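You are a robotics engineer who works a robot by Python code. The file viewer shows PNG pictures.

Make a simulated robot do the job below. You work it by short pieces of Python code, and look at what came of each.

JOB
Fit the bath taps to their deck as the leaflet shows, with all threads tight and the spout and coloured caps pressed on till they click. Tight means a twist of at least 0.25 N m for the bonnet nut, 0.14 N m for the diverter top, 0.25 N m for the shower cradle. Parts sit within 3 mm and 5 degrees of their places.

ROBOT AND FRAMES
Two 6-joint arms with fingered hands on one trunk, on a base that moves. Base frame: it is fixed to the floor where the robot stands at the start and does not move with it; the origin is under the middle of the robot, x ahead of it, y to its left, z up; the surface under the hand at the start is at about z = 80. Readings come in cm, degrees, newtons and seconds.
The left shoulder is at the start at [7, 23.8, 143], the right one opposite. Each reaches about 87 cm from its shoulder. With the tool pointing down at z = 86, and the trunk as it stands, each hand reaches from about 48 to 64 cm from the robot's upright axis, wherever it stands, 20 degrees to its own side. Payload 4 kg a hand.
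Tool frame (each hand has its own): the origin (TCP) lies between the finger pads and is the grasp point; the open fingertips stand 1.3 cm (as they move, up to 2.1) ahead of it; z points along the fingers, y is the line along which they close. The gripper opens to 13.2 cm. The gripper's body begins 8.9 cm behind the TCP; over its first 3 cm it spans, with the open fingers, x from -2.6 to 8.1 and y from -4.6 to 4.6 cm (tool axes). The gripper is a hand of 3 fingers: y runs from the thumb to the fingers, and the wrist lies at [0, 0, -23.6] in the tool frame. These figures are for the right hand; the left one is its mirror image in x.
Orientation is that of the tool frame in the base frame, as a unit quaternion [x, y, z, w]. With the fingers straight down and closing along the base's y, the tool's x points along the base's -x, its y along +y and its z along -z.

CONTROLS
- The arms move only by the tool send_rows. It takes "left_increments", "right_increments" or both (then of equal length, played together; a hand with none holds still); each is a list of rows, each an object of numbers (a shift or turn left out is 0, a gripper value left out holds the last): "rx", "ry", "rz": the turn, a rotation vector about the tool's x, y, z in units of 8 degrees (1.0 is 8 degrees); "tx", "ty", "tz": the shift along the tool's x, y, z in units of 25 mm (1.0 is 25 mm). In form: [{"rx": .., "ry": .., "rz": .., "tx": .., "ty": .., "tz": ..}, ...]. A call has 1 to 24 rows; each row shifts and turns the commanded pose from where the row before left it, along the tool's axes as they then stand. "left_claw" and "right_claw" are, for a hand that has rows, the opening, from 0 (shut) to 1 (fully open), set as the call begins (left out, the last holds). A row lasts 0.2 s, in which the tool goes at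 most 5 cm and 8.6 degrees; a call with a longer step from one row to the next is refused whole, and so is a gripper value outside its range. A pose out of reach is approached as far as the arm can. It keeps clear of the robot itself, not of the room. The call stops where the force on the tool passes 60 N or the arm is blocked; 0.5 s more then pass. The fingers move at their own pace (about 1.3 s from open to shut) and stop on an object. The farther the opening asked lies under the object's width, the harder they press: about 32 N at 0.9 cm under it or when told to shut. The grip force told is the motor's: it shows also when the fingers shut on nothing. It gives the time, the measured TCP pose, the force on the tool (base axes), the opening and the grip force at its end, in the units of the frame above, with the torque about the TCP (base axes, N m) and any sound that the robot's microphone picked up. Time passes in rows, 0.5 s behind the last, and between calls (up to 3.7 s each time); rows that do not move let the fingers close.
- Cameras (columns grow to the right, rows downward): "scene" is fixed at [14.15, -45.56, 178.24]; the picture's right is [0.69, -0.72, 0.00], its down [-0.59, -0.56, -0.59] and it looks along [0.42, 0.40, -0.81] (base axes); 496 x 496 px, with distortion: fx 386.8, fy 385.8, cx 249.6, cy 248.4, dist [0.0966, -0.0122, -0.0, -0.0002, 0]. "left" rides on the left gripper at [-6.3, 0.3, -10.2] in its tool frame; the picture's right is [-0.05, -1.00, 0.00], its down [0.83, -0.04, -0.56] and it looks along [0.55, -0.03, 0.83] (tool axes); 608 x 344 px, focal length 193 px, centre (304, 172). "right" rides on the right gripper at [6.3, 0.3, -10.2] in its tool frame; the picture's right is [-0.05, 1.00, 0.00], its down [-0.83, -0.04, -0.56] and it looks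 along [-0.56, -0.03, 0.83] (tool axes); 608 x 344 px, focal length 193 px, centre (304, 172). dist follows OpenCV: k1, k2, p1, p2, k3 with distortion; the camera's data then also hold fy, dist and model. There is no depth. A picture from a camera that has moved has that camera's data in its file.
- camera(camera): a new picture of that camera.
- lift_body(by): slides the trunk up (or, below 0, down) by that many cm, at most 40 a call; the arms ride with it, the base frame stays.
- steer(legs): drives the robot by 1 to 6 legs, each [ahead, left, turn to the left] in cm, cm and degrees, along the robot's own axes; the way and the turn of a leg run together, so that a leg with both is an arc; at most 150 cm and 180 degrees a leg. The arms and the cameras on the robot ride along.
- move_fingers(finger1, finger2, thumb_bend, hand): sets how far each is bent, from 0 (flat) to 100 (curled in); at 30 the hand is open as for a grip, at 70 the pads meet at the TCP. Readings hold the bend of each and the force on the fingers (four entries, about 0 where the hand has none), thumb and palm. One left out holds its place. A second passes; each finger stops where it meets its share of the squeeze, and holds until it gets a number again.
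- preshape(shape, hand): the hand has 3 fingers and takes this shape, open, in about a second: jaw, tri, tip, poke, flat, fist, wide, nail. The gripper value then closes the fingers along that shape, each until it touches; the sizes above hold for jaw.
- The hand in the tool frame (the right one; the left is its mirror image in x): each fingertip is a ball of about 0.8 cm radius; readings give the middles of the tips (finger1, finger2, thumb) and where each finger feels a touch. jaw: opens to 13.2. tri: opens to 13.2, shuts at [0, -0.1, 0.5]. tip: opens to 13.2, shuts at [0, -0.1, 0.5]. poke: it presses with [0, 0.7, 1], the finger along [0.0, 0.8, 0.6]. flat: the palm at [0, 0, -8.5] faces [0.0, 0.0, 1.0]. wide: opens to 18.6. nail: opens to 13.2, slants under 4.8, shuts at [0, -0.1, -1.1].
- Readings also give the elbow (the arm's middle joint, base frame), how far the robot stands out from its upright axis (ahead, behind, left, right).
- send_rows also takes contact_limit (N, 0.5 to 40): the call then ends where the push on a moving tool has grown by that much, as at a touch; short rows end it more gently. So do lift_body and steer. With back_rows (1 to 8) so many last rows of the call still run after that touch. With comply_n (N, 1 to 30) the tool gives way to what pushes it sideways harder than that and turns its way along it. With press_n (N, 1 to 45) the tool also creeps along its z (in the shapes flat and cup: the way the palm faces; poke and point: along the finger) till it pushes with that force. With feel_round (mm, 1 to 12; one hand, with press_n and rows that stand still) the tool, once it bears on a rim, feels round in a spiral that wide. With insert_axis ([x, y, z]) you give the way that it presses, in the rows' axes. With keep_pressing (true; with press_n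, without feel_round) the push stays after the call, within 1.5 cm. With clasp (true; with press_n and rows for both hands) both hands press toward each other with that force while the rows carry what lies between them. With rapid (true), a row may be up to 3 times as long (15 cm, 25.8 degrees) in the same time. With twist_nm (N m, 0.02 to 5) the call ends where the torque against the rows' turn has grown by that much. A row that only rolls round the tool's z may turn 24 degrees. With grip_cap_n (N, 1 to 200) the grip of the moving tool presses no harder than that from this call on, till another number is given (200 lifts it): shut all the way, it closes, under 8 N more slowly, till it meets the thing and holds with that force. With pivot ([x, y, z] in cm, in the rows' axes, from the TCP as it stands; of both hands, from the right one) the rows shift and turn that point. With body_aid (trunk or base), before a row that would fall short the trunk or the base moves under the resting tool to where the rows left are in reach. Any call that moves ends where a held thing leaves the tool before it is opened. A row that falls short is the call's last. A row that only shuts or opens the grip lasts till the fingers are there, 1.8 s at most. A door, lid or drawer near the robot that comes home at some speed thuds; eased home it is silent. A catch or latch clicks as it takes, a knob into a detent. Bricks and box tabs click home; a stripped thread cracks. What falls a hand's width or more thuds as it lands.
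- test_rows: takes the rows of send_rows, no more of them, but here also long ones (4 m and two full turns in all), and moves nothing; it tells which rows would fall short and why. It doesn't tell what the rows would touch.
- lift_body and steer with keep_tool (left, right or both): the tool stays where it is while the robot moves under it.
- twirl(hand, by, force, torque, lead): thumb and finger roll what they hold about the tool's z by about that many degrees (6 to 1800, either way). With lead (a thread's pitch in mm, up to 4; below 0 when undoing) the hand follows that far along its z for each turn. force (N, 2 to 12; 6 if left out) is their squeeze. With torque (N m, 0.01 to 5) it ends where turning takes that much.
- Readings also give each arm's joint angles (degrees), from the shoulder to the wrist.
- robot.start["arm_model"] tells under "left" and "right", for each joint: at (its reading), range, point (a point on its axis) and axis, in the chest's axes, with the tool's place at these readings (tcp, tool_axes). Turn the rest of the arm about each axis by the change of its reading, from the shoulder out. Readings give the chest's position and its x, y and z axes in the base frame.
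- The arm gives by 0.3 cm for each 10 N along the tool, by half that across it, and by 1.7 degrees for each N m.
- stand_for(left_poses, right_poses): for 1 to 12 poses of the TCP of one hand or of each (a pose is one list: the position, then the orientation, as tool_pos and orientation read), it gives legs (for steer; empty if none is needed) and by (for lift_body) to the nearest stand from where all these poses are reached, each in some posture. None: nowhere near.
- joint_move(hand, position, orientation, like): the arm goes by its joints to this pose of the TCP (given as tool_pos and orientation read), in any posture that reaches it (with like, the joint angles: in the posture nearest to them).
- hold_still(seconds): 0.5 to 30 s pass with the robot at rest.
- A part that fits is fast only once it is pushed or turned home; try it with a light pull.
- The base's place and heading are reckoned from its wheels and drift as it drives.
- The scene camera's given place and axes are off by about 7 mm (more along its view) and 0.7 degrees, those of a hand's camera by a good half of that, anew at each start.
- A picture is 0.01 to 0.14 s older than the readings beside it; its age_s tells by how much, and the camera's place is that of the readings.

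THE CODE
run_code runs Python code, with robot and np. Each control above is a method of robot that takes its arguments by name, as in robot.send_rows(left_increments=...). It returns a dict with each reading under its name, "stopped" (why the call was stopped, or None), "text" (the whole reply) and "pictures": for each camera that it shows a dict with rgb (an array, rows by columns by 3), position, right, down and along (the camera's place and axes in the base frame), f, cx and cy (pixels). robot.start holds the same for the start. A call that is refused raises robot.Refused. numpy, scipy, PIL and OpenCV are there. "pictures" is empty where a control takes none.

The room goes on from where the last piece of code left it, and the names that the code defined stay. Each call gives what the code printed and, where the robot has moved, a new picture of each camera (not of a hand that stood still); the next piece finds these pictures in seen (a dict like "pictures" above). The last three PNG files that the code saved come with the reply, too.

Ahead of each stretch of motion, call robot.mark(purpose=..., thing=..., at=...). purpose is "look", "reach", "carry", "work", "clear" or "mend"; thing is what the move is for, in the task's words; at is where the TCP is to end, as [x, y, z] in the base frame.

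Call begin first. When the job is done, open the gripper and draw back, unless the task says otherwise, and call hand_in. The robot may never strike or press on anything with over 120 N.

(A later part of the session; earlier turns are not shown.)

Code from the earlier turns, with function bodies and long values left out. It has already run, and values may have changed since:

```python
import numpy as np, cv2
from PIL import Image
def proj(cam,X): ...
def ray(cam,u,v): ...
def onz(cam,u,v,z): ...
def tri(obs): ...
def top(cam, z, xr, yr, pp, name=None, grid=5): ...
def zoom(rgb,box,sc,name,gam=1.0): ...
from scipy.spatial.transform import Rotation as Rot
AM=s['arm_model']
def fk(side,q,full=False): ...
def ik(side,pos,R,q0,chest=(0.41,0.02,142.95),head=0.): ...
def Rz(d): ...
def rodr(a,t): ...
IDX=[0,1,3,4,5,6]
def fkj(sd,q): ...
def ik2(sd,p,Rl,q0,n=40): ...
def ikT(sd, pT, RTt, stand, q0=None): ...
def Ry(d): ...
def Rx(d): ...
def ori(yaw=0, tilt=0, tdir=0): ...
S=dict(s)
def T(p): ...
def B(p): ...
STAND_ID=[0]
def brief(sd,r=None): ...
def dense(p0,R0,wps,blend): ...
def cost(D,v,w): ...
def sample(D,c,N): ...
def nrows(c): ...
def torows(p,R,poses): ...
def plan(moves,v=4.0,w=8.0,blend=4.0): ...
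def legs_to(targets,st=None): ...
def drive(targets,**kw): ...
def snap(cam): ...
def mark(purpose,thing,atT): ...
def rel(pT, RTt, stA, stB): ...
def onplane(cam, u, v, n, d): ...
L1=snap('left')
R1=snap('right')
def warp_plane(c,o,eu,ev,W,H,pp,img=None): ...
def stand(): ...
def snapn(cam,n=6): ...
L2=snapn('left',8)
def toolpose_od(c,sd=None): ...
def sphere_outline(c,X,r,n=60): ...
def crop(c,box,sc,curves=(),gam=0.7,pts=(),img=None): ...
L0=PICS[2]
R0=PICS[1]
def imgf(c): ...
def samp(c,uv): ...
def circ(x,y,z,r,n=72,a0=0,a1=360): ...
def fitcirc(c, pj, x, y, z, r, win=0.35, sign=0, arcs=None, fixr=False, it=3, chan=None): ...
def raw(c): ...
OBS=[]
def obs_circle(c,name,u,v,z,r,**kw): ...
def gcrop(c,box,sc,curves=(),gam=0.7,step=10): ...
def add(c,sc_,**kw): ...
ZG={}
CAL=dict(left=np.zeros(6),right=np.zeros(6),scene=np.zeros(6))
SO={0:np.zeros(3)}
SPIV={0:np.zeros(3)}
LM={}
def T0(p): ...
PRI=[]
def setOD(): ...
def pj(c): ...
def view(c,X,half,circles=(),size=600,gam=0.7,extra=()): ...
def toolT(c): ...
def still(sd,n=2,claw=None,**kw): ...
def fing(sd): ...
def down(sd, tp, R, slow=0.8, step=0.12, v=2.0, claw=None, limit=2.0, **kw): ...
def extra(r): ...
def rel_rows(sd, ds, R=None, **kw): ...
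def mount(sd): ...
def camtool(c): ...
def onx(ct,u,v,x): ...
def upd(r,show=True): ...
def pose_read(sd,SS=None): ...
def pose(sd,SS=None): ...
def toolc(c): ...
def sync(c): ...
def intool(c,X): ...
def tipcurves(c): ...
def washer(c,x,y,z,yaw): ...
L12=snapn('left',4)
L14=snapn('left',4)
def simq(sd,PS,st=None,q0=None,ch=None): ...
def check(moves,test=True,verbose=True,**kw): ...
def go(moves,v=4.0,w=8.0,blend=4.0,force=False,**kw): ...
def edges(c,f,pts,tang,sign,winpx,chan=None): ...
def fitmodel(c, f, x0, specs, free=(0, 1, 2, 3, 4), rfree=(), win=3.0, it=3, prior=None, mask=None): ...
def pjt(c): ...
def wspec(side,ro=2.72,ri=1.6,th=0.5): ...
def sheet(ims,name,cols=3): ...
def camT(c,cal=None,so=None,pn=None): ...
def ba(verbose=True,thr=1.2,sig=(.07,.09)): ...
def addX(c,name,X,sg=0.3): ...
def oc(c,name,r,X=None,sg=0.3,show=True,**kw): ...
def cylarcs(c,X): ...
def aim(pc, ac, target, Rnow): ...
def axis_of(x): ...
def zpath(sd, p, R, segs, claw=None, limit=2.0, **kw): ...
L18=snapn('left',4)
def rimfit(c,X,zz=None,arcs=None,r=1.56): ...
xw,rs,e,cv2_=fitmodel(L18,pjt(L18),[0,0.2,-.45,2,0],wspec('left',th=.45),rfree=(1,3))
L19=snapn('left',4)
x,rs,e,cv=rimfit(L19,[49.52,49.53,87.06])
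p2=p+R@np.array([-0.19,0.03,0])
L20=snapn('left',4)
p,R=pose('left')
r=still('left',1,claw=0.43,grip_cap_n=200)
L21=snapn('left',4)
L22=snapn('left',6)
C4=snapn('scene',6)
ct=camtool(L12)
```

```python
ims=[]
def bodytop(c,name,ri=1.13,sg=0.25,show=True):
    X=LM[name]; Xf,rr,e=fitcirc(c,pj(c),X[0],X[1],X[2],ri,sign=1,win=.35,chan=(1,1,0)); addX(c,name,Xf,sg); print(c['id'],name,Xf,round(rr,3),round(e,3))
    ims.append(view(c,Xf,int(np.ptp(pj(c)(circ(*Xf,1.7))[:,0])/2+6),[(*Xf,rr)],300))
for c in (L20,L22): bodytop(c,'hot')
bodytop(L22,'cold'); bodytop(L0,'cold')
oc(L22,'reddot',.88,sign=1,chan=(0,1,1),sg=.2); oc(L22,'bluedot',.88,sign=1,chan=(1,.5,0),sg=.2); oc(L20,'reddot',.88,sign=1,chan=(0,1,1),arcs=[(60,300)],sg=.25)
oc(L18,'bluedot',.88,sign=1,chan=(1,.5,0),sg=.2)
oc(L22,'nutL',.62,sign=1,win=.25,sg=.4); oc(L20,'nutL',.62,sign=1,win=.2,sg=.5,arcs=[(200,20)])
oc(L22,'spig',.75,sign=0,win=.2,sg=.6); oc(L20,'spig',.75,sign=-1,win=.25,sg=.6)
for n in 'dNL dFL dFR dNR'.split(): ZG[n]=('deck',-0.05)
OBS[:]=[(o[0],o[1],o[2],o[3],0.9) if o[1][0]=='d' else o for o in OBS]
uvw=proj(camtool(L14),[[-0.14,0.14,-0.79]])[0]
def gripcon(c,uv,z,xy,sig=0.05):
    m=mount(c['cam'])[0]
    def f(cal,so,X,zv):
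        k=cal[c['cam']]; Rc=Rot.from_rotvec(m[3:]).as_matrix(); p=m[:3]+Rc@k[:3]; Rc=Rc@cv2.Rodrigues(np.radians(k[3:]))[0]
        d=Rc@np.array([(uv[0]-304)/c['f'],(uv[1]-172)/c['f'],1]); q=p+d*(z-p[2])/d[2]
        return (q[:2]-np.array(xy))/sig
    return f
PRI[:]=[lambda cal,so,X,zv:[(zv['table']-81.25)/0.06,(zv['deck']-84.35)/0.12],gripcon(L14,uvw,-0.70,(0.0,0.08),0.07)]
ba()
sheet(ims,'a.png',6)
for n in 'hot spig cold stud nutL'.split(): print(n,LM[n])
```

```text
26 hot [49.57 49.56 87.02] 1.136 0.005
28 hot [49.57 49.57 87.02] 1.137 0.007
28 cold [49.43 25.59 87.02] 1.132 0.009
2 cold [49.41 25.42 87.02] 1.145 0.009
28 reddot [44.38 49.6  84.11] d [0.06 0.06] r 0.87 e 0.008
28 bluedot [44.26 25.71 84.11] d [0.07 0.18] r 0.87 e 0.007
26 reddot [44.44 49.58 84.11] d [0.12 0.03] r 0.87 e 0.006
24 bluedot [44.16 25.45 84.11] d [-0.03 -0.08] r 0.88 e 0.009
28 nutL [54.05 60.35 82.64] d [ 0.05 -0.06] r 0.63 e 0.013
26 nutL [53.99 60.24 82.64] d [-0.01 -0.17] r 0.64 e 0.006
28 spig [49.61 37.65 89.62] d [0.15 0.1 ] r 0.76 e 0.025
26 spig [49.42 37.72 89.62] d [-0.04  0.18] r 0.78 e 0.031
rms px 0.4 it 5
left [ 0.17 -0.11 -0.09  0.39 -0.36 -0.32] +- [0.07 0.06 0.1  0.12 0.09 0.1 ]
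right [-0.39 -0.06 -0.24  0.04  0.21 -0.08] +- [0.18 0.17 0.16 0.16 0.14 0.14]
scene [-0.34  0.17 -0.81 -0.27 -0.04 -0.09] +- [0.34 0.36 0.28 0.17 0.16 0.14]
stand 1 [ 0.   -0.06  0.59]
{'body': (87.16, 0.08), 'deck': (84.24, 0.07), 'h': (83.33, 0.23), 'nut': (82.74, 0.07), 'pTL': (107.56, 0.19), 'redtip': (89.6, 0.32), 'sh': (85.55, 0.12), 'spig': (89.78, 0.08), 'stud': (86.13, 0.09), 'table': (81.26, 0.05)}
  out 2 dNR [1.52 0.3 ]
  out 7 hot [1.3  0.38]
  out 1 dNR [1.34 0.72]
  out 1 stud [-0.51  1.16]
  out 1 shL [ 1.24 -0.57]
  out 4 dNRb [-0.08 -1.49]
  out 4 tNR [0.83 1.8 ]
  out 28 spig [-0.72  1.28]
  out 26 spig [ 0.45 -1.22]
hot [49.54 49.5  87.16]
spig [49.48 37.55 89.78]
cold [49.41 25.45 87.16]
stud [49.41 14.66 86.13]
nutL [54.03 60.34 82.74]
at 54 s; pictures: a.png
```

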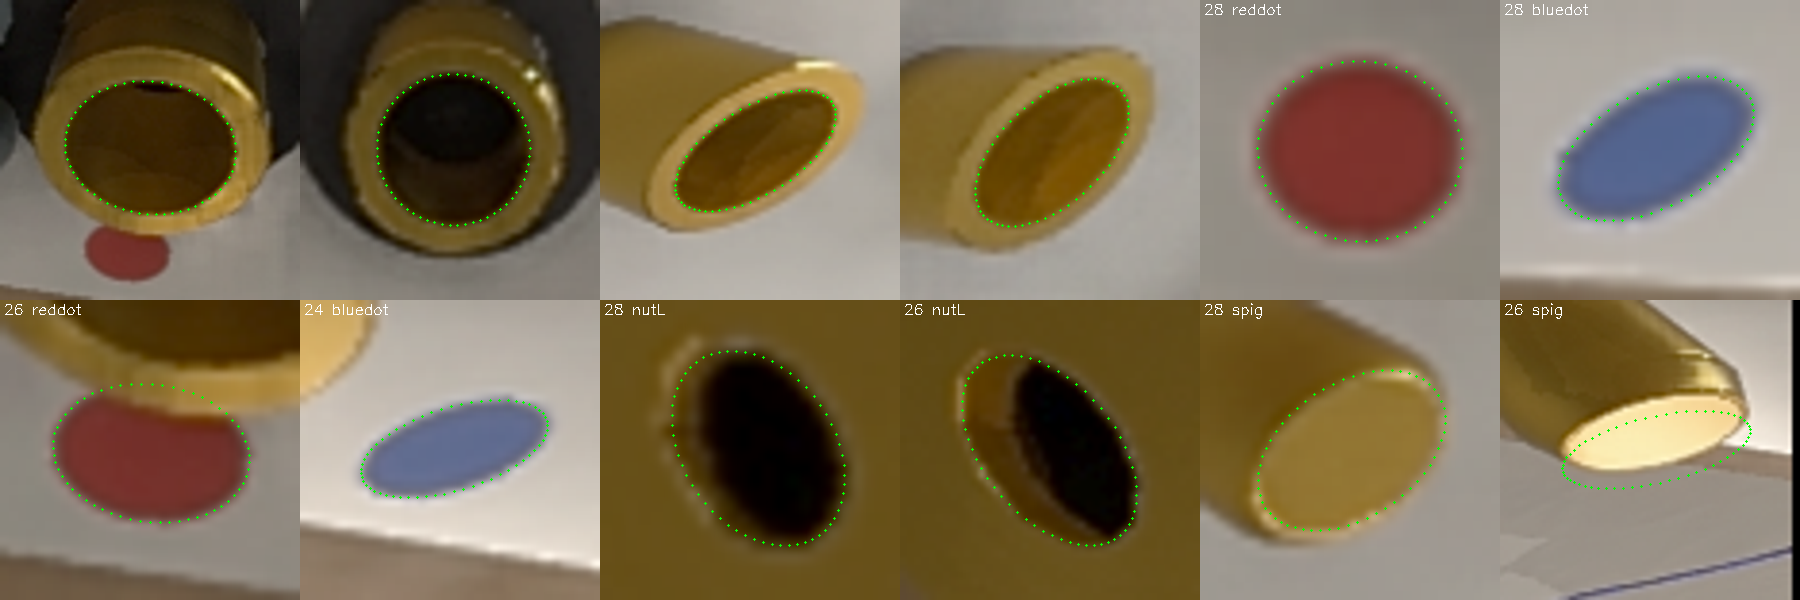

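```python
OBS[:]=[o for o in OBS if not(o[0]==26 and o[1]=='spig')]
zt=81.26; zd=84.26
cs=camT(C4); cr0=camT(R0); cr1=camT(R1)
print('wC',fitcirc(C4,pj(C4),*onz(cs,301.5,285.5,81.5),2.8,sign=1,win=.6)); print(LM['wA'],LM['wB'],LM['shR'],LM['nutR'])
print('showertop',tri([(cs,322,319.5),(cr0,404,215)]),'base',onz(cs,314.5,342,82))
print('spout pin',tri([(cs,290.3,294.5),(cr1,1412/2.6,567/2.6)]),'spout end',tri([(cs,250,319),(cr1,1393/2.6,385/2.6),(cr0,1250/2.5,300/2.5)]),'bend',tri([(cs,252,317.5),(cr1,1405/2.6,415/2.6),(cr0,1273/2.5,325/2.5)]))
print('redcap',onz(cs,322.5,300.8,82.3),'bluecap',onz(cr0,369.2,192.8,82.3),'div',tri([(cs,404,365.6),(cr0,276.5,209.5),(cr1,1003/2.6,690/2.6)]))
def margin(sd,q):
    rg=np.array(AM[sd]['range'])[IDX]; m=np.minimum(q[IDX]-rg[:,0],rg[:,1]-q[IDX]); m[2]=min(m[2],q[3]-15); m[5]=99
    return min(m.min(),85-q[1],abs(q[5])-20)
def score(sd,st,poses):
    out=[]
    for p,R in poses:
        q,e=ikT(sd,p,R,st); out.append(-e-20 if e>0.05 else margin(sd,q))
    return np.array(out)
yw=lambda st:st[2]
res=[]
for L in (18,22,26,30):
  for h in (20,30,40,50):
    for cz in (137,143,149):
        st=(4.5,L,h,cz); R=ori(h-20)
        ps=[((45,-27,81),R),((45,-27,88),R),((52.5,-11,81),R),((52.5,-11,97),R),((67,2.3,81),R),((67,2.3,93),R),((49.5,37.5,84.7),R),((49.5,37.5,93),R),((49.4,14.7,84.7),R),((49.4,14.7,93),R)]
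        m=score('right',st,ps); res.append((m.min(),st,m.round(0)))
for x in sorted(res,key=lambda x:-x[0])[:10]: print(x[1],x[2])
```

```text
wC (array([66.93,  2.16, 81.5 ]), np.float64(2.8616383258606106), 0.034169733413542236)
[ 44.95 -26.87  81.48] [ 52.61 -11.1   81.48] [ 60.34 -27.39  85.55] [78.74 -7.84 82.74]
showertop (array([ 60.5 , -13.49,  94.82]), [np.float64(0.02161680400238348), np.float64(0.02161680400240444)]) base [ 60.26 -13.72  82.  ]
spout pin (array([58.99, -2.66, 91.01]), [np.float64(0.04115108127152223), np.float64(0.04115108127153574)]) spout end (array([47.44, -1.96, 86.76]), [np.float64(0.18895304215292977), np.float64(0.3001488098152911), np.float64(0.42745891686354465)]) bend (array([47.84, -2.77, 89.  ]), [np.float64(0.11148074398852272), np.float64(0.09182971569000851), np.float64(0.04272591909978858)])
redcap [68.99 -5.02 82.3 ] bluecap [ 66.87 -11.68  82.3 ] div (array([ 75.41, -29.4 ,  83.32]), [np.float64(0.06546524791385618), np.float64(0.12145289080657104), np.float64(0.06288340021658266)])
(4.5, 18, 30, 149) [ 20.  11.  39.   9.  16.  30.   4. -20.  25.  20.]
(4.5, 22, 30, 149) [ 20.  11.  35. -22.  16.  32.   7.   2.  31.  22.]
(4.5, 30, 20, 149) [ 10.  27.  38.  19. -22.  33.   5.   0.  32.  22.]
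(4.5, 26, 20, 149) [ 29.  27.  41.  25. -22.  31.   2. -24.  26.  20.]
(4.5, 30, 20, 143) [ 29.   8.  41. -23.  25.  23.   2. -24.  26.  11.]
(4.5, 26, 30, 149) [ 21.  13.  32. -24.  12.  35.   9.   6.  37.  24.]
(4.5, 18, 30, 143) [ 14. -24.  41. -25.  40.  21.   1. -24.  24.   9.]
(4.5, 30, 30, 149) [ -2.  18.  30. -25.   3.  38.  13.  10.  40.  29.]
(4.5, 30, 40, 149) [-22.   9.  19. -25.  19.  27.  22.  20.  38.  29.]
(4.5, 22, 20, 149) [ 30.  27.  43.  32. -22.  30. -20. -27.  21.  20.]
at 54 s; pictures: none, as the robot has not moved
```

```python
Lm=dict(L1); Lm['rgb']=L1['rgb'][:,::-1].copy()
R2=snapn('right',6)
Lm0=dict(L2); Lm0['rgb']=L2['rgb'][:,::-1].copy()
sheet([gcrop(Lm0,(130,140,230,250),8,gam=.45),gcrop(Lm0,(400,115,510,225),8,gam=.45),gcrop(R2,(130,140,230,250),8,gam=.55),gcrop(R2,(400,115,510,225),8,gam=.55)],'a.png',2)
```

```text
at 54 s; pictures: a.png
```

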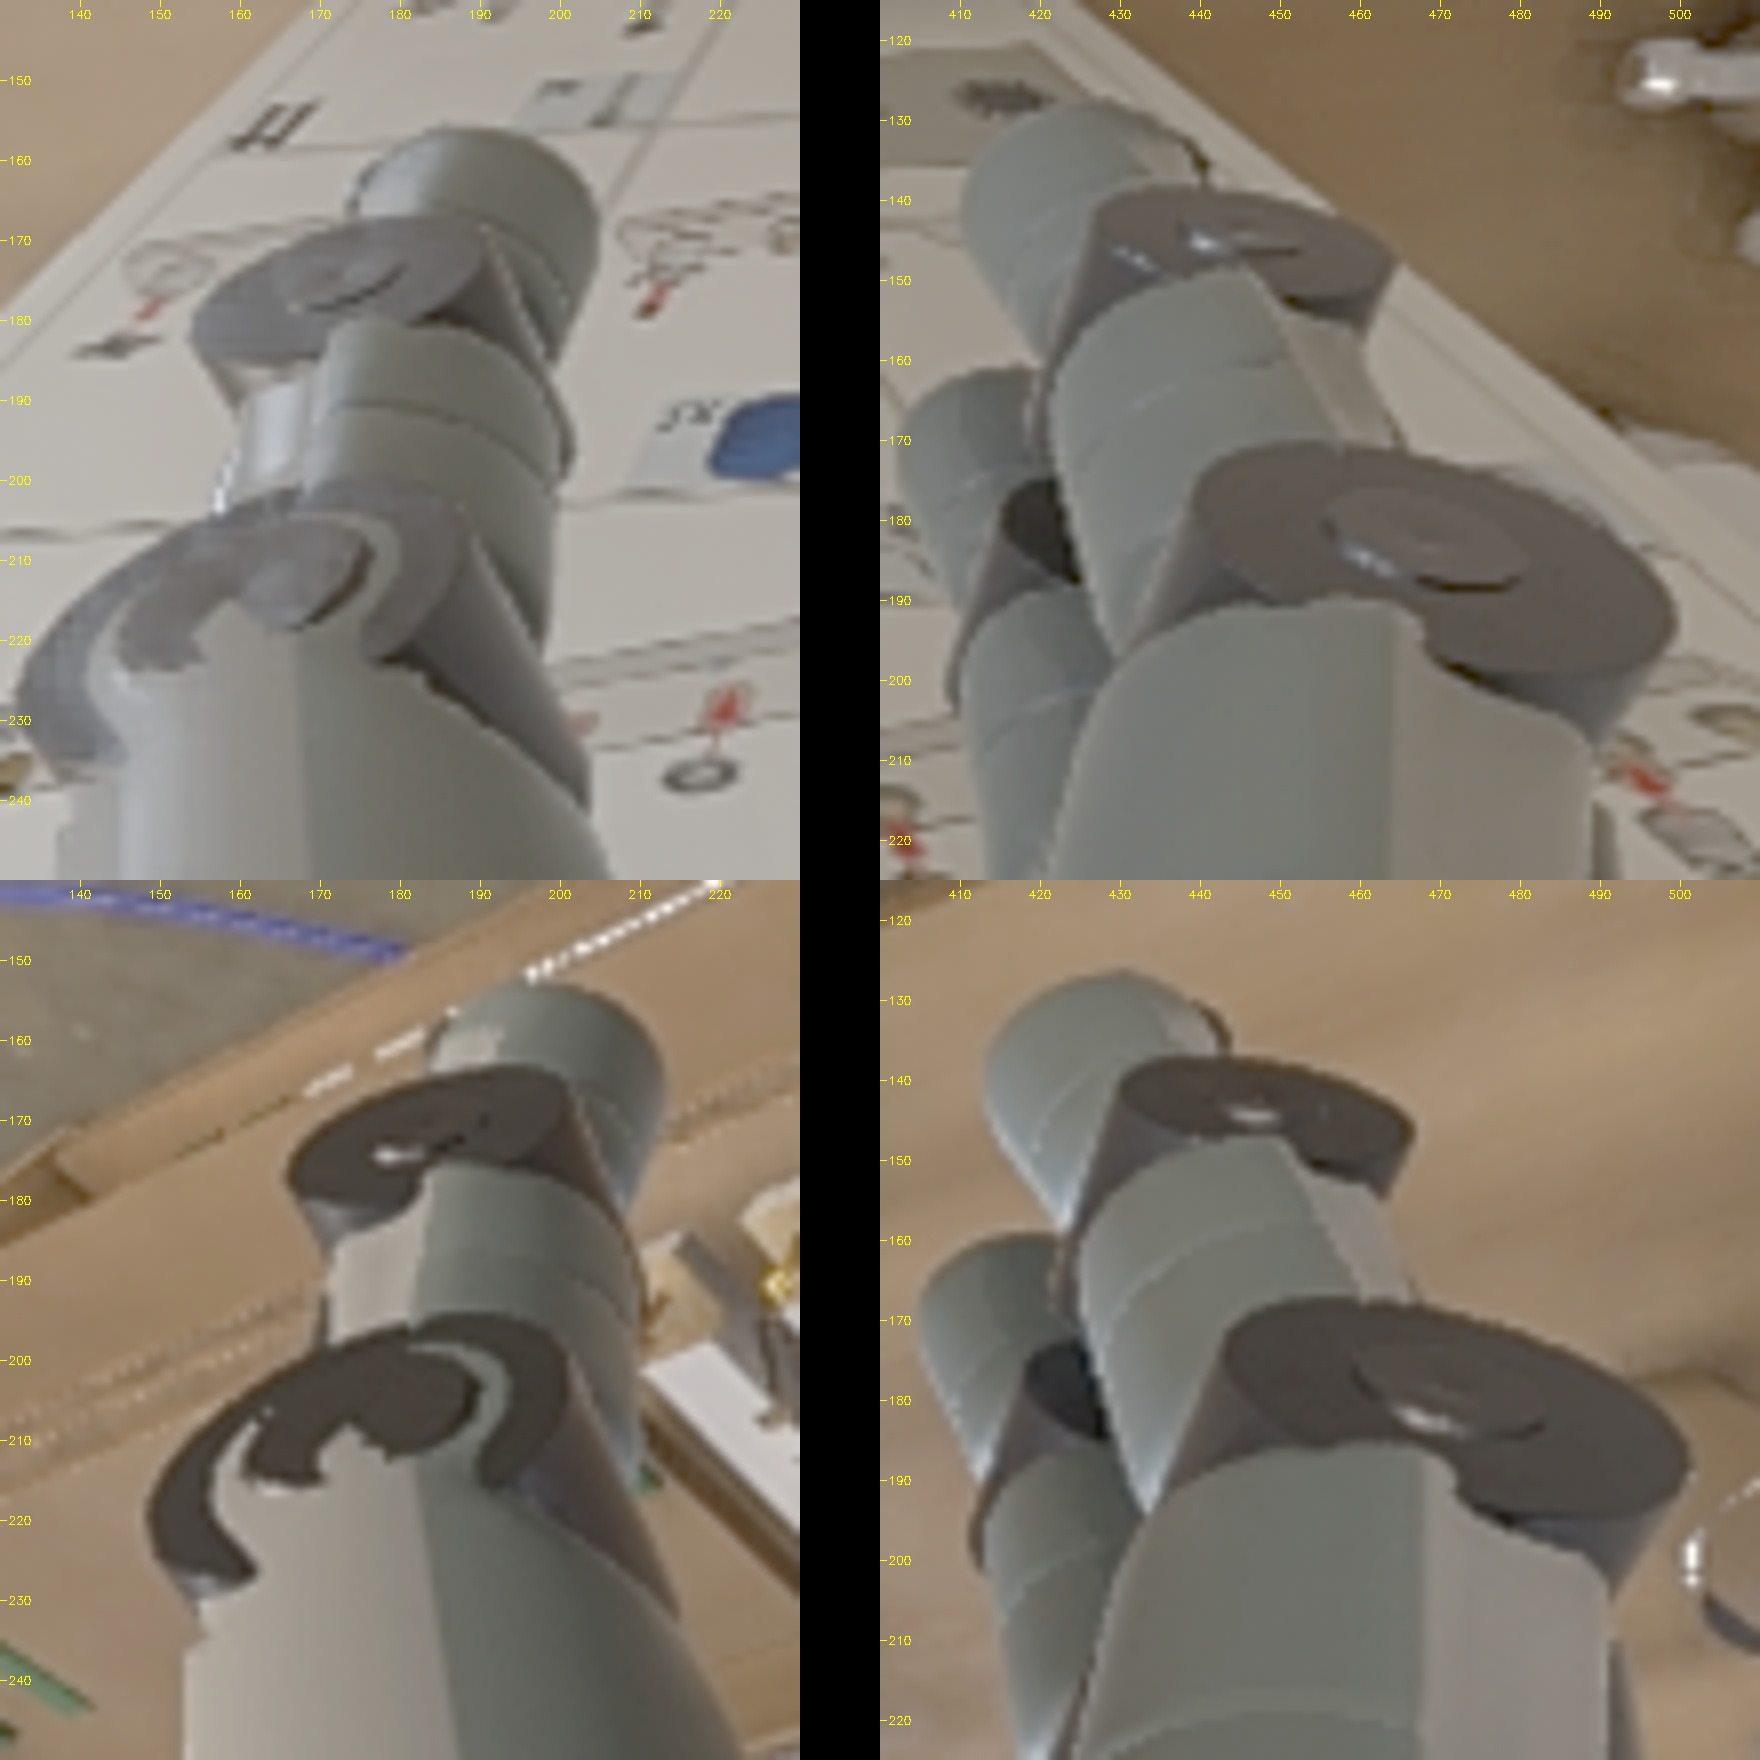

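```python
FE=[]
for (l,r_,x) in [((599,222),(664,204),-0.2),((465,128),(530,104),-0.6),((191,325),(287,297),-1.05),((415,215),(505,185),-1.05),((17,700),(146,640),-1.2),((236,598),(349,546),-1.2)]:
    FE.append((np.array(l)/8+[130,140],np.array(r_)/8+[130,140],x))
for (l,r_,x) in [((961,205),(985,196),-1.2),((1095,98),(1118,90),-1.8),((1396,265),(1416,253),-2.2),((1094,218),(1118,208),-2.2),((1677,622),(1691,588),-2.35),((1191,497),(1224,470),-2.35),((896,440),(918,425),1.2),((1015,367),(1038,353),0.7)]:
    FE.append(((np.array(l)-[880,0])/8+[400,115],(np.array(r_)-[880,0])/8+[400,115],x))
def ctool(sd,k,m):
    Rc=Rot.from_rotvec(m[3:]).as_matrix(); p=m[:3]+Rc@k[:3]; Rc=Rc@cv2.Rodrigues(np.radians(k[3:]))[0]
    return dict(position=p,right=Rc[:,0],down=Rc[:,1],along=Rc[:,2],f=192.9,cx=304.,cy=172.)
mL=mount('left')[0]; mR=mount('right')[0]; print(mL.round(3),mR.round(3),mount('right')[2])
def mirrorcon(cal,so,X,zv):
    cl=ctool('left',cal['left'],mL); cr=ctool('right',cal['right'],mR)
    Pts=np.array([onx(cl,608-l[0],l[1],x) for l,r_,x in FE])*[-1,1,1]
    return ((proj(cr,Pts)-np.array([f[1] for f in FE]))/1.0).ravel()
print((mirrorcon(CAL,0,0,0)).reshape(-1,2).T)
PRI.append(mirrorcon); ba(thr=2)
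print((mirrorcon(CAL,0,0,0)).reshape(-1,2).T); print(camtool(L22)['position'],camtool(R2)['position'])
```

```text
[ -6.34   0.44 -10.18  -0.45   0.48  -1.57] [  6.24   0.41 -10.17  -0.45  -0.47   1.57] 3
[[-3.48 -3.53 -5.85 -5.84 -7.53 -6.39  0.83  1.01  2.05  1.55  3.62  1.4   0.43  0.35]
 [-1.49 -0.7  -1.21 -0.41  1.01  0.65 -1.08 -1.03 -1.03 -1.33  0.27 -0.36 -0.29 -0.27]]
rms px 0.39 it 3
left [ 0.16 -0.11 -0.03  0.34 -0.32 -0.25] +- [0.06 0.05 0.08 0.11 0.09 0.08]
right [-0.48 -0.07 -0.41  0.1   0.14 -0.08] +- [0.06 0.06 0.08 0.13 0.11 0.09]
scene [-0.4   0.04 -1.   -0.37 -0.01 -0.06] +- [0.31 0.33 0.18 0.15 0.15 0.12]
stand 1 [-0.01 -0.12  0.6 ]
{'body': (87.16, 0.08), 'deck': (84.24, 0.07), 'h': (83.27, 0.23), 'nut': (82.72, 0.07), 'pTL': (107.56, 0.18), 'redtip': (89.55, 0.32), 'sh': (85.53, 0.12), 'spig': (89.71, 0.08), 'stud': (86.15, 0.09), 'table': (81.25, 0.05)}
  out 4 tNR [0.95 1.87]
[[-0.04  0.06 -0.43 -1.49  0.51  0.37  0.42  0.26  0.09  0.62 -0.42 -0.23  0.29 -0.07]
 [-0.74  0.27 -0.61  0.43  0.22  0.27 -0.09  0.19 -0.04 -0.21 -0.03 -0.03  0.12  0.28]]
[ -6.46   0.28 -10.15] [  6.55  -0.06 -10.48]
at 54 s; pictures: none, as the robot has not moved
```

```python
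def drive(targets,**kw):
    r=upd(robot.steer(legs=legs_to(targets),**kw)); k0=STAND_ID[0]; STAND_ID[0]+=1; k=STAND_ID[0]
    x,y,h=S['robot x, y, heading']; pv=T0([x,y,0]); so=SO[k0]; Rs=rodr([0,0,1],np.radians(so[2]))
    d=Rs@(pv-SPIV[k0])+SPIV[k0]+[so[0],so[1],0]-pv; SPIV[k]=pv; SO[k]=np.array([d[0],d[1],so[2]]); setOD()
    print('stand',np.round(stand(),2),'stop:',r['stopped']); extra(r); return r
def lift(to,**kw):
    r=upd(robot.lift_body(by=float(to-S['chest position'][2]),**kw)); print('chest',S['chest position'][2],'stop:',r['stopped']); extra(r); return r
print(stand())
wC=np.array([66.93,2.16,81.7])
mark('reach','washer (far right one)',(wC[0],wC[1],81.2))
lift(149)
drive([(4.8,26,30)])
brief('right'); brief('left')
R3=snapn('right',6); C5=snapn('scene',6)
def overlay(c,names=None,sc=2.6,name='b.png'):
    im=crop(c,(0,0,c['rgb'].shape[1],c['rgb'].shape[0]),sc)
    for n in names or LM:
        u,v=pj(c)(LM[n])[0]*sc
        if 0<u<im.shape[1] and 0<v<im.shape[0]: cv2.circle(im,(int(u),int(v)),3,(0,255,0),-1); cv2.putText(im,n,(int(u)+4,int(v)-4),0,0.45,(0,255,0),1)
    Image.fromarray(im).save(name)
overlay(R3)
```

```text
(np.float64(6.2438774810473365), np.float64(25.90239071335395), np.float64(-23.2834095878009), 142.91)
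chest 148.97 stop: None
stand [  4.26  25.75  30.66 148.95] stop: None
t=57.8 right T [ 61.43   9.47 108.78] yaw 30.7 tilt 0.1 F [-0.35  0.1  -0.1 ] M [-0.01  0.03 -0.02] w 13.19 g 0.0 q [-1.1, 50.6, 0.0, 108.3, 51.8, -100.5, -75.7] stop: None
t=57.8 left T [ 10.58  74.08 100.17] yaw 53.8 tilt 0.2 F [-0.25  0.13  0.  ] M [ 0.01 -0.02  0.  ] w 5.7 g 0.1 q [-27.8, 51.2, 0.0, 120.2, 43.7, -82.9, 136.5] stop: None
at 58 s; pictures: scene, right, left, b.png
```

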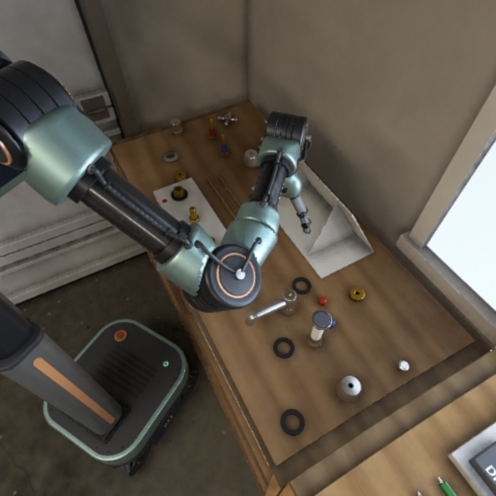

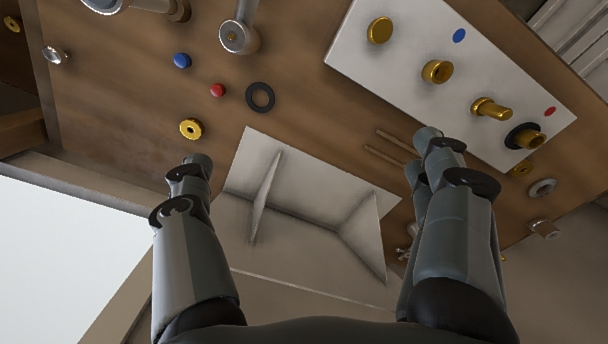

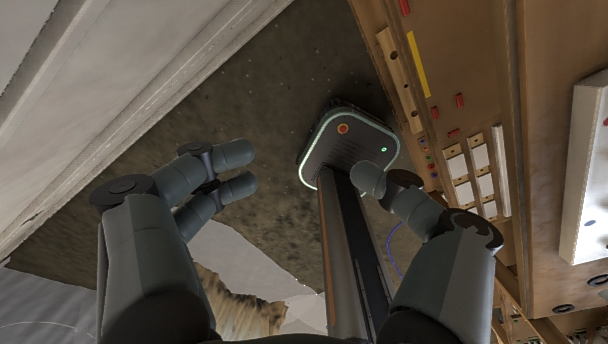

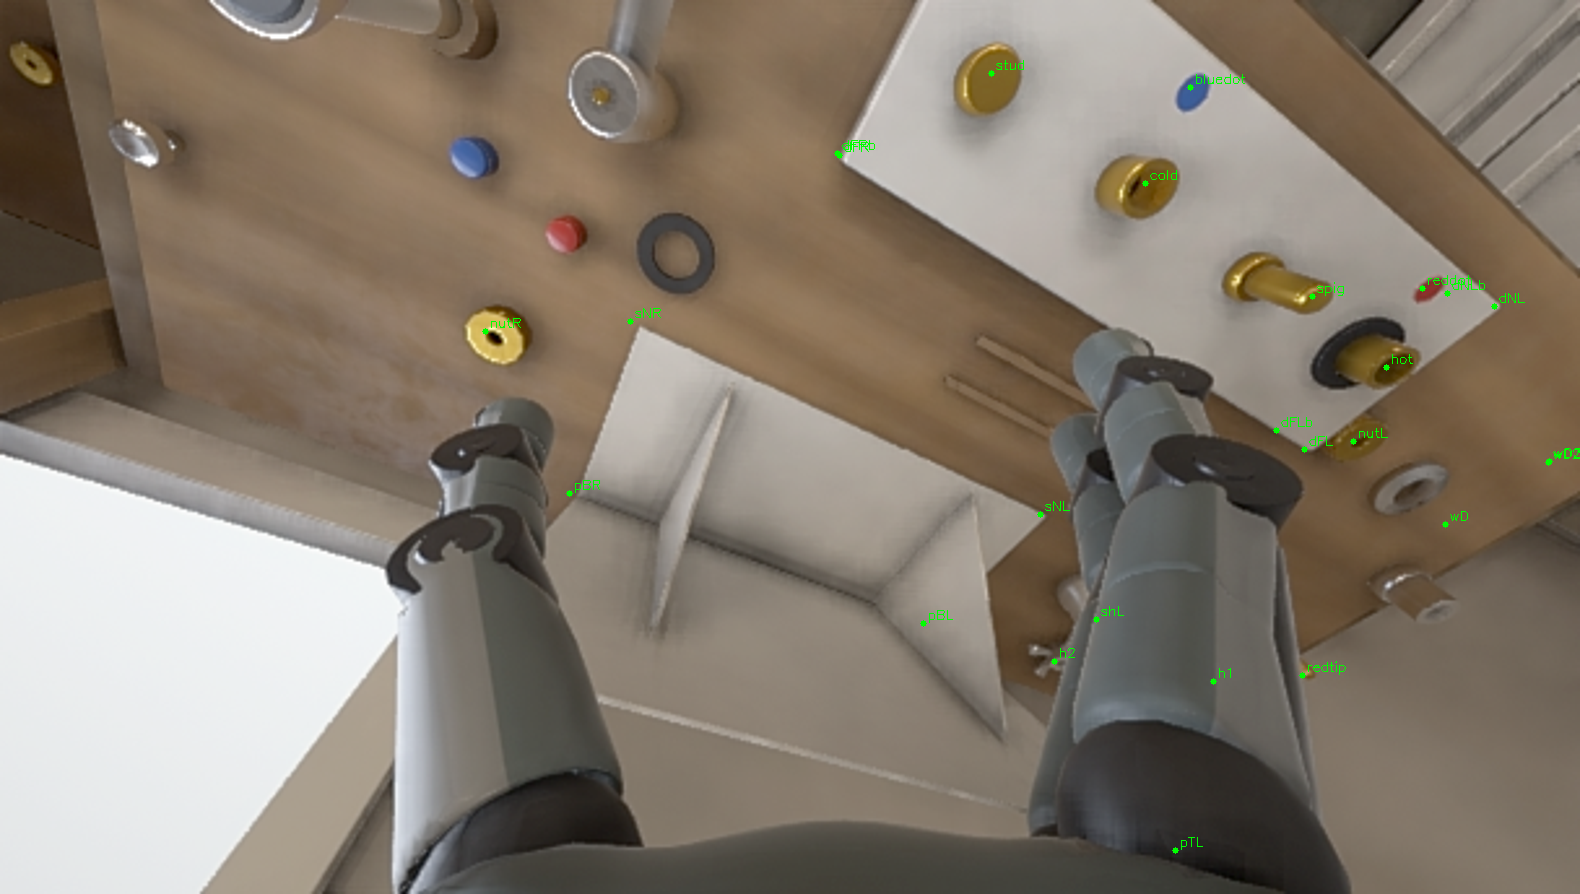

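```python
ims=[]
def at(c,u,v,z): return onz(camT(c),u,v,z)
oc(R3,'bluedot',.87,X=at(R3,1192/2.6,92/2.6,zd),sign=1,chan=(1,.5,0),sg=.2)
oc(R3,'reddot',.87,X=at(R3,1429/2.6,289/2.6,zd),sign=1,chan=(0,1,1),sg=.25)
oc(R3,'cold',1.13,X=at(R3,1149/2.6,187/2.6,87.16),sign=1,chan=(1,1,0),win=.3,sg=.4)
oc(R3,'nutR',.62,X=at(R3,494/2.6,337/2.6,82.72),sign=1,win=.3,sg=.4)
oc(R3,'wC',2.8,X=at(R3,676/2.6,253/2.6,81.48),sign=1,sg=.2)
oc(C4,'wC',2.8,X=wC-[0,0,.22],sign=1,win=.5)
add(R3,2.6,stud=(992,77),spig=(1316,298),hot=(1395,367),sNR=(641,327),sNL=(1046,515),pBR=(579,496),dNL=(1499,306),dFL=(1309,451),redcap=(564,233),bluecap=(471,156),div=(134,142),pin=(600,96))
add(C4,1,redcap=(322.6,300.3),div=(404,365.6),pin=(290.3,294.3)); add(R0,1,bluecap=(369.6,193.8),div=(276.5,210)); add(R1,2.6,div=(1003,692),pin=(1418,569))
ZG['redcap']=ZG['bluecap']=('cap',0)
ba(thr=1.3)
sheet(ims,'a.png',6)
for n in 'wC wB wA redcap bluecap div pin nutR hot spig cold stud'.split(): print(n,LM[n])
print(np.round(stand(),2))
```

```text
31 bluedot [44.25 25.89 84.26] d [-0.    0.12] r 0.87 e 0.009
31 reddot [44.14 49.99 84.26] d [0.   0.14] r 0.85 e 0.017
31 cold [49.2  25.89 87.16] d [-0.18  0.13] r 1.34 e 0.023
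31 nutR [78.97 -7.25 82.72] d [0.09 0.07] r 0.60 e 0.011
31 wC [67.16  2.75 81.48] d [0.12 0.1 ] r 2.81 e 0.018
29 wC [66.89  2.07 81.48] d [-0.04 -0.09] r 2.86 e 0.029
rms px 0.42 it 8
left [ 0.16 -0.09 -0.08  0.35 -0.31 -0.23] +- [0.06 0.05 0.07 0.1  0.08 0.07]
right [-0.47 -0.05 -0.46  0.12  0.06 -0.11] +- [0.06 0.05 0.08 0.11 0.09 0.08]
scene [-0.33 -0.01 -1.03 -0.4  -0.04 -0.02] +- [0.3  0.31 0.17 0.14 0.15 0.11]
stand 1 [ 0.   -0.13  0.59]
stand 2 [-0.08 -0.14  0.08]
{'body': (87.21, 0.07), 'cap': (82.39, 0.16), 'deck': (84.28, 0.06), 'div': (83.44, 0.13), 'h': (83.28, 0.23), 'nut': (82.77, 0.06), 'pTL': (107.59, 0.18), 'pin': (91.19, 0.1), 'redtip': (89.57, 0.32), 'sh': (85.51, 0.12), 'spig': (89.71, 0.07), 'stud': (86.17, 0.09), 'table': (81.23, 0.05)}
  out 3 dFLb [ 1.35 -0.37]
  out 2 dNR [1.34 0.34]
  out 2 stud [-0.08  1.59]
  out 7 hot [1.39 0.4 ]
  out 1 dNR [1.38 0.83]
  out 1 shL [ 1.46 -0.37]
  out 4 dNRb [-0.16 -1.4 ]
  out 4 tNR [0.98 1.84]
  out 31 cold [-1.31  1.24]
wC [66.95  2.1  81.45]
wB [ 52.54 -11.19  81.45]
wA [ 44.84 -27.01  81.45]
redcap [68.87 -5.2  82.39]
bluecap [ 66.99 -11.62  82.39]
div [ 75.35 -29.57  83.44]
pin [59.03 -2.57 91.19]
nutR [78.68 -8.01 82.77]
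hot [49.53 49.43 87.21]
spig [49.46 37.41 89.71]
cold [49.36 25.4  87.21]
stud [49.27 14.43 86.17]
[  4.19  25.75  30.15 148.95]
at 58 s; pictures: a.png
```

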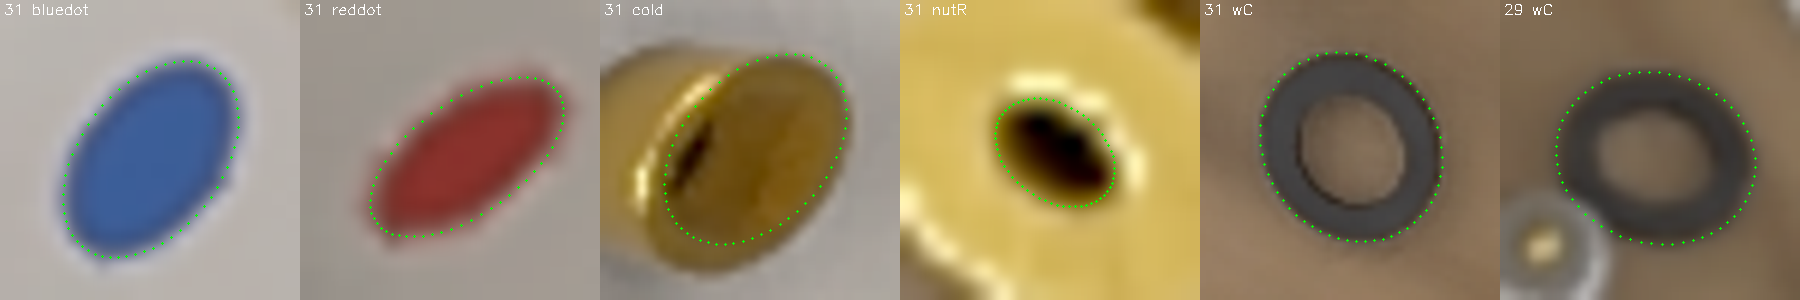

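```python
OBS[:]=[o for o in OBS if not(o[0]==31 and o[1]=='cold')]
zt=81.25; zd=84.28
wC=LM['wC'].copy(); Rw=ori(-25)
r=upd(robot.preshape(shape='nail',hand='right'))
go({'right':[((66.8,3.2,94),ori(-20)),((wC[0],wC[1],83.8),Rw)]},claw=0.415); fing('right')
R4=snapn('right',4)
X=washer(R4,wC[0],wC[1],zt+.45,-25); print(X,intool(R4,X))
sheet([crop(R4,(150,40,460,230),5,tipcurves(R4)+[pj(R4)(circ(*X,2.72))],gam=0.6)],'a.png',2)
```

```text
t=61.4 right T [66.66  2.13 83.79] yaw -25.1 tilt 0.3 F [-0.13 -0.25  0.1 ] M [-0.01 -0.01 -0.01] w 5.44 g 0.0 q [14.6, 29.6, 0.0, 45.5, 31.6, -65.9, -57.1] stop: None
  tips [[1.15, 3.52, -0.68], [-1.18, 3.52, -0.64], [-0.02, -3.65, -0.77]] ff [0.1, 0.0, 0.1, 0.0, 0.0, 0.0] bend [56.0, 56.0, 42.0]
washer [66.83  2.19 81.7 ] 2.786 0.01 [66.81  2.24 81.7 ] 1.592 0.011
[66.82  2.22 81.7 ] [-0.09  0.02  2.09]
at 61 s; pictures: scene, right, a.png
```

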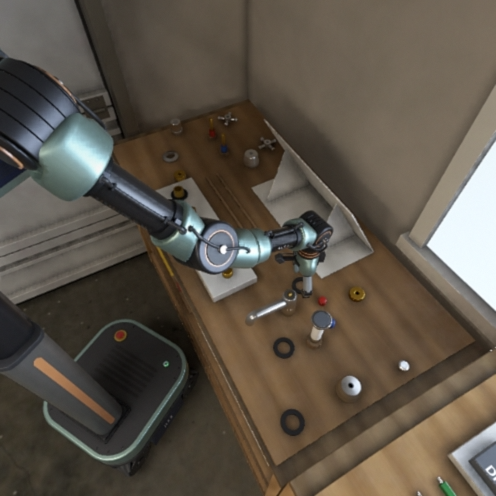

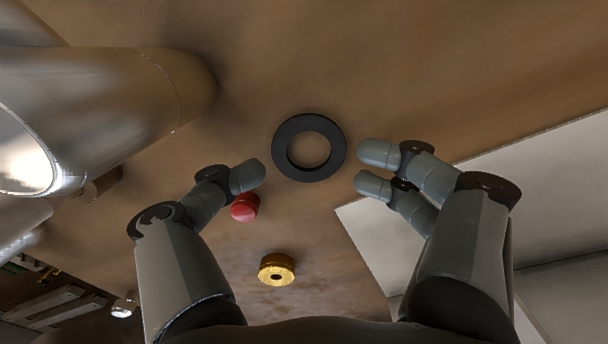

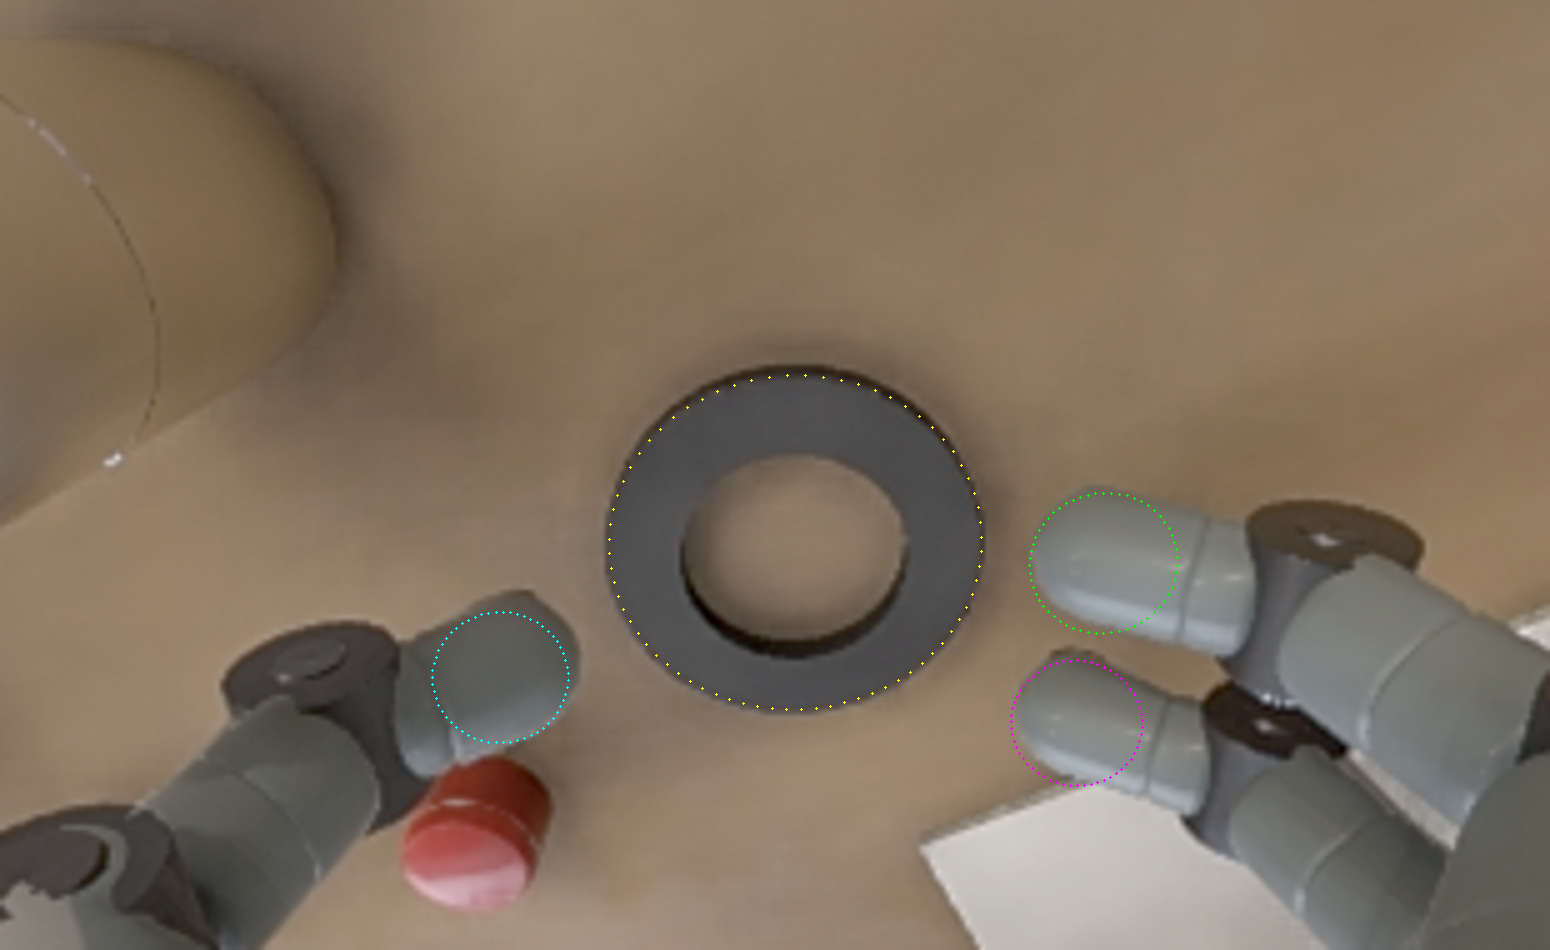

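```python
def pickflat(sd,X,R,c,narrow=0.375):
    sync(c)
    r=down(sd,np.r_[X[:2],81.0]-0.05*R[:,1],R,slow=0.75,v=1.2,limit=2.5)
    r=still(sd,6,claw=narrow,press_n=9,grip_cap_n=6); fing(sd); print(r[sd+'_mean force'])
    if r[sd+'_mean force'][2]<4 or S[sd+'_contact_force'][2]<6:
        r=still(sd,3,press_n=9); print(r[sd+'_mean force'])
    r=still(sd,2,claw=0,press_n=7,grip_cap_n=6); fing(sd)
    return snapn(sd,3)
R5=pickflat('right',X,Rw,R4)
mark('carry','washer onto the spout spigot',(49.46,37.41,84.9))
r=rel_rows('right',[(0,0,.3),(0,0,.5),(0,0,.8),(0,0,.8)]); fing('right')
R6=snapn('right',4)
for c in (R5,R6):
    x,rs,e,cv=fitmodel(c,pjt(c),[0,0.1,-.6,0,0],wspec('right',th=.45),rfree=(1,3)); print(x,rs,e)
sheet([crop(c,(220,110,400,220),5,gam=0.6) for c in (R5,R6)],'a.png',2)
```

```text
t=63.4 right T [66.88  2.23 81.56] yaw -25.2 tilt 0.5 F [-0.28 -1.13  1.1 ] M [-0.02 -0.01  0.01] w 5.44 g 0.1 q [19.0, 28.0, 0.0, 35.0, 30.8, -59.7, -61.1] stop: stopped in row 5 (right hand): the force on the tool changed by as much as was asked; the commanded pose now lies on the row's line, as far along as the tool got
  > right_touch: [-, -, [0.46, -3.33, 0.25]]
t=65.6 right T [67.18  2.21 81.05] yaw -24.9 tilt 0.8 F [-1.66  0.95  9.2 ] M [ 0.19 -0.09  0.04] w 5.0 g 1.6 q [22.7, 27.5, 0.0, 28.2, 31.2, -56.9, -64.3] stop: None
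  > right_touch: [[1.2, 2.82, -0.37], [-1.1, 2.83, -0.09], [0.12, -2.75, -0.64]]
  tips [[1.19, 3.28, -0.95], [-1.21, 3.22, -0.92], [0.0, -3.32, -1.12]] ff [5.4, 4.7, 0.1, 0.0, 2.3, 0.0] bend [58.0, 59.0, 42.0]
[-0.74, 1.8, 7.71]
t=66.3 right T [67.18  2.21 81.02] yaw -24.8 tilt 0.6 F [-0.48  1.53  6.3 ] M [ 0.18 -0.07  0.02] w 4.95 g 5.2 q [22.2, 27.5, 0.0, 29.0, 31.1, -57.2, -63.9] stop: None
  > right_touch: [[1.23, 2.85, -0.32], [-0.96, 2.81, -0.16], [0.21, -2.56, -0.77]]
  tips [[1.22, 3.35, -0.95], [-1.18, 3.16, -0.99], [-0.04, -3.14, -1.1]] ff [5.0, 2.8, 0.0, 0.1, 2.4, 0.0] bend [58.0, 59.0, 42.0]
t=68.1 right T [66.86  2.   83.3 ] yaw -24.9 tilt 0.3 F [-0.69  0.2  -1.  ] M [-0.02  0.   -0.03] w 5.02 g 5.2 q [15.4, 29.4, 0.0, 43.2, 31.8, -64.3, -58.4] stop: None
  > right_touch: [[0.98, 2.74, -0.53], [-0.91, 2.61, -0.58], [0.13, -2.62, -0.78]]
  tips [[1.2, 3.17, -0.92], [-1.17, 3.18, -0.95], [-0.04, -3.14, -1.1]] ff [1.7, 0.7, 0.0, 0.0, 2.3, 0.0] bend [58.0, 59.0, 42.0]
[ 0.37  0.2  -0.78  1.05 -0.16] [2.72 1.28 2.72 1.6 ] 0.14841653776553979
[ 0.37  0.19 -0.73  1.32 -1.39] [2.72 1.62 2.72 1.62] 0.07717220189458052
at 68 s; pictures: scene, right, a.png
```

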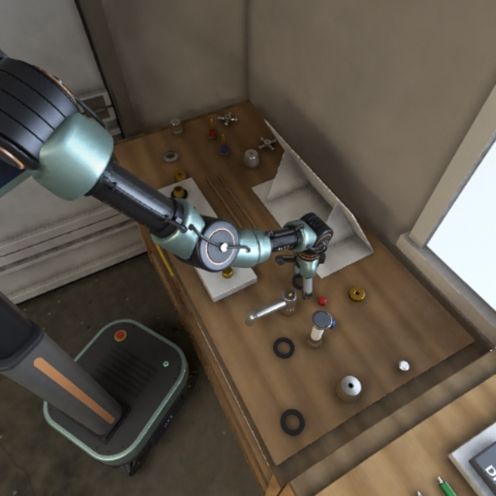

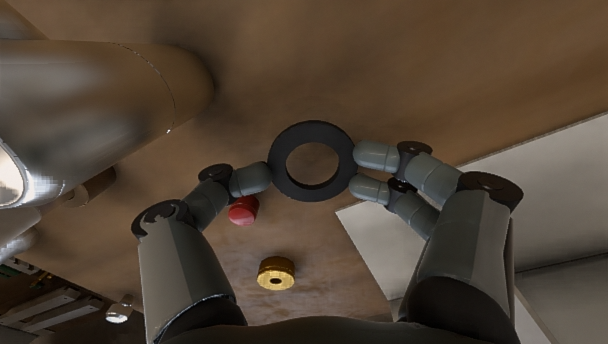

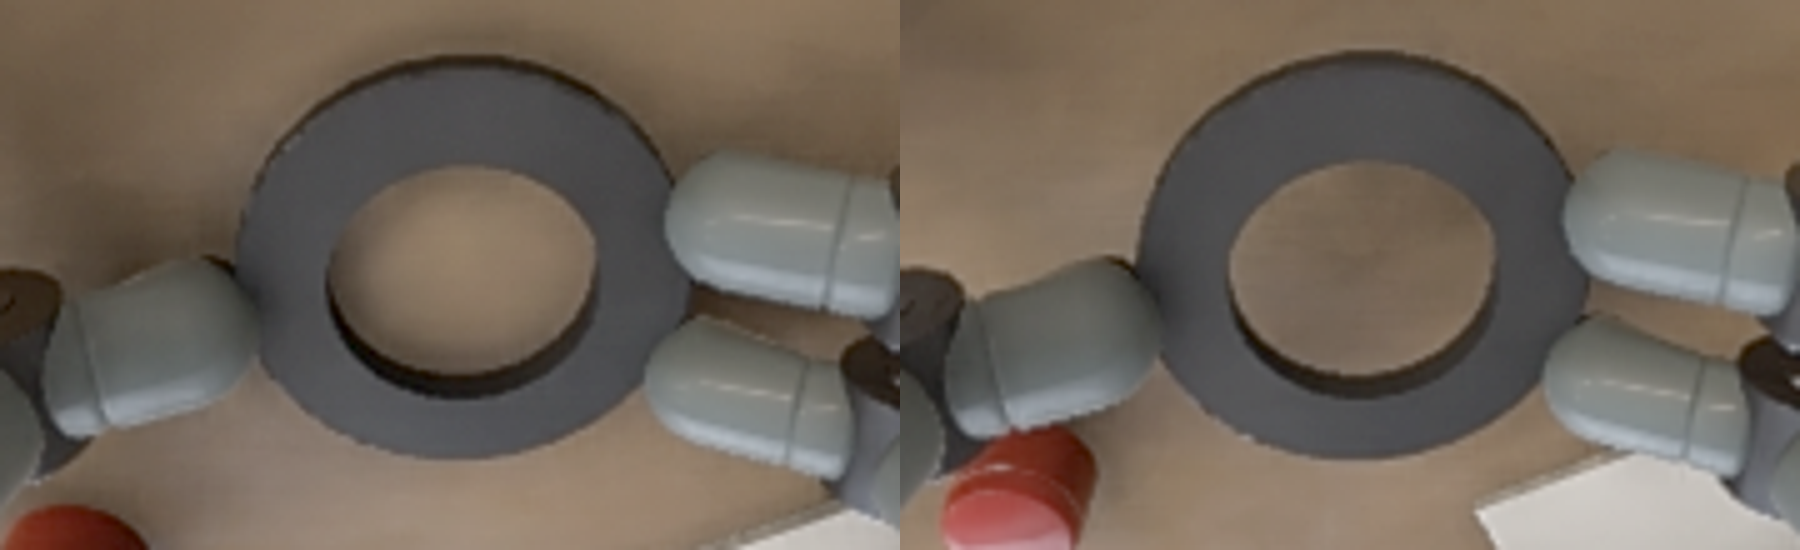

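```python
def held_washer(c,x0=(0,0.1,-.55,0,0)):
    x,rs,e,cv=fitmodel(c,pjt(c),list(x0),wspec(c['cam'],ro=2.745,ri=1.63,th=.45)); ac=axis_of(x); pc=x[:3]+.45*ac
    print('held washer',x,round(e,2),'bottom',pc); return pc,ac,cv
pc,ac,cv=held_washer(R6,(0.3,.2,-.65,0,0))
sp=LM['spig'].copy(); Rp=ori(15)
p,R=aim(pc,[0,0,1],[sp[0],sp[1],91.2],Rp)
p0=pose('right')[0]
mv={'right':[((p0[0]-0.5,p0[1]+2,89.5),ori(-23)),((53,29,92.5),ori(8)),(p,R)]}
check(mv,v=3.2)
go(mv,v=3.2); fing('right')
R7=snapn('right',6)
pc,ac,cv=held_washer(R7,(0.3,.2,-.65,0,0))
sheet([crop(R7,(200,60,420,220),6,cv+[pj(R7)(circ(*sp,.75)),pj(R7)(circ(sp[0],sp[1],zd,1.53))],gam=0.6)],'a.png',2)
```

```text
held washer [ 0.32  0.2  -0.64  1.27 -1.57] 0.11 bottom [ 0.31  0.19 -0.19]
right 15 rows, ik 0.01 dq 11 end [  7. -16.   0.  80. -16. -88. -72.] min [  3. -16.   0.  43. -16. -93. -72.] max [ 15.  32.   0.  89.  33. -64. -50.] elbow l -2.0 20.0 z 117.0
right hand would fall short: row 13, 14, 15 (row 13: the arm would meet the robot's body; short by 1.2 cm and 1.0 degrees; no clear posture reaches the last pose from here; it does with the base 7.1 cm ahead and 7.1 to the left; it does with the tool turned by [11.0, 10.0, 0.0] degrees about the base axes; with body_aid the robot looks for a place from which the rows are in reach)
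right hand would fall short: row 13, 14, 15 (row 13: the arm would meet the robot's body; short by 1.2 cm and 1.0 degrees; no clear posture reaches the last pose from here; it does with the base 7.1 cm ahead and 7.1 to the left; it does with the tool turned by [11.0, 10.0, 0.0] degrees about the base axes; with body_aid the robot looks for a place from which the rows are in reach)
Traceback (most recent call last):
  File "code52", line 11, in <module>
    go(mv,v=3.2); fing('right')
    ~~^^^^^^^^^^
  File "code34", line 22, in go
    if not force and not check(moves,verbose=False,v=v,w=w,blend=blend): raise RuntimeError('path fails the test; nothing moved')
                                                                         ^^^^^^^^^^^^^^^^^^^^^^^^^^^^^^^^^^^^^^^^^^^^^^^^^^^^^^^^
RuntimeError: path fails the test; nothing moved
at 68 s; pictures: scene
```

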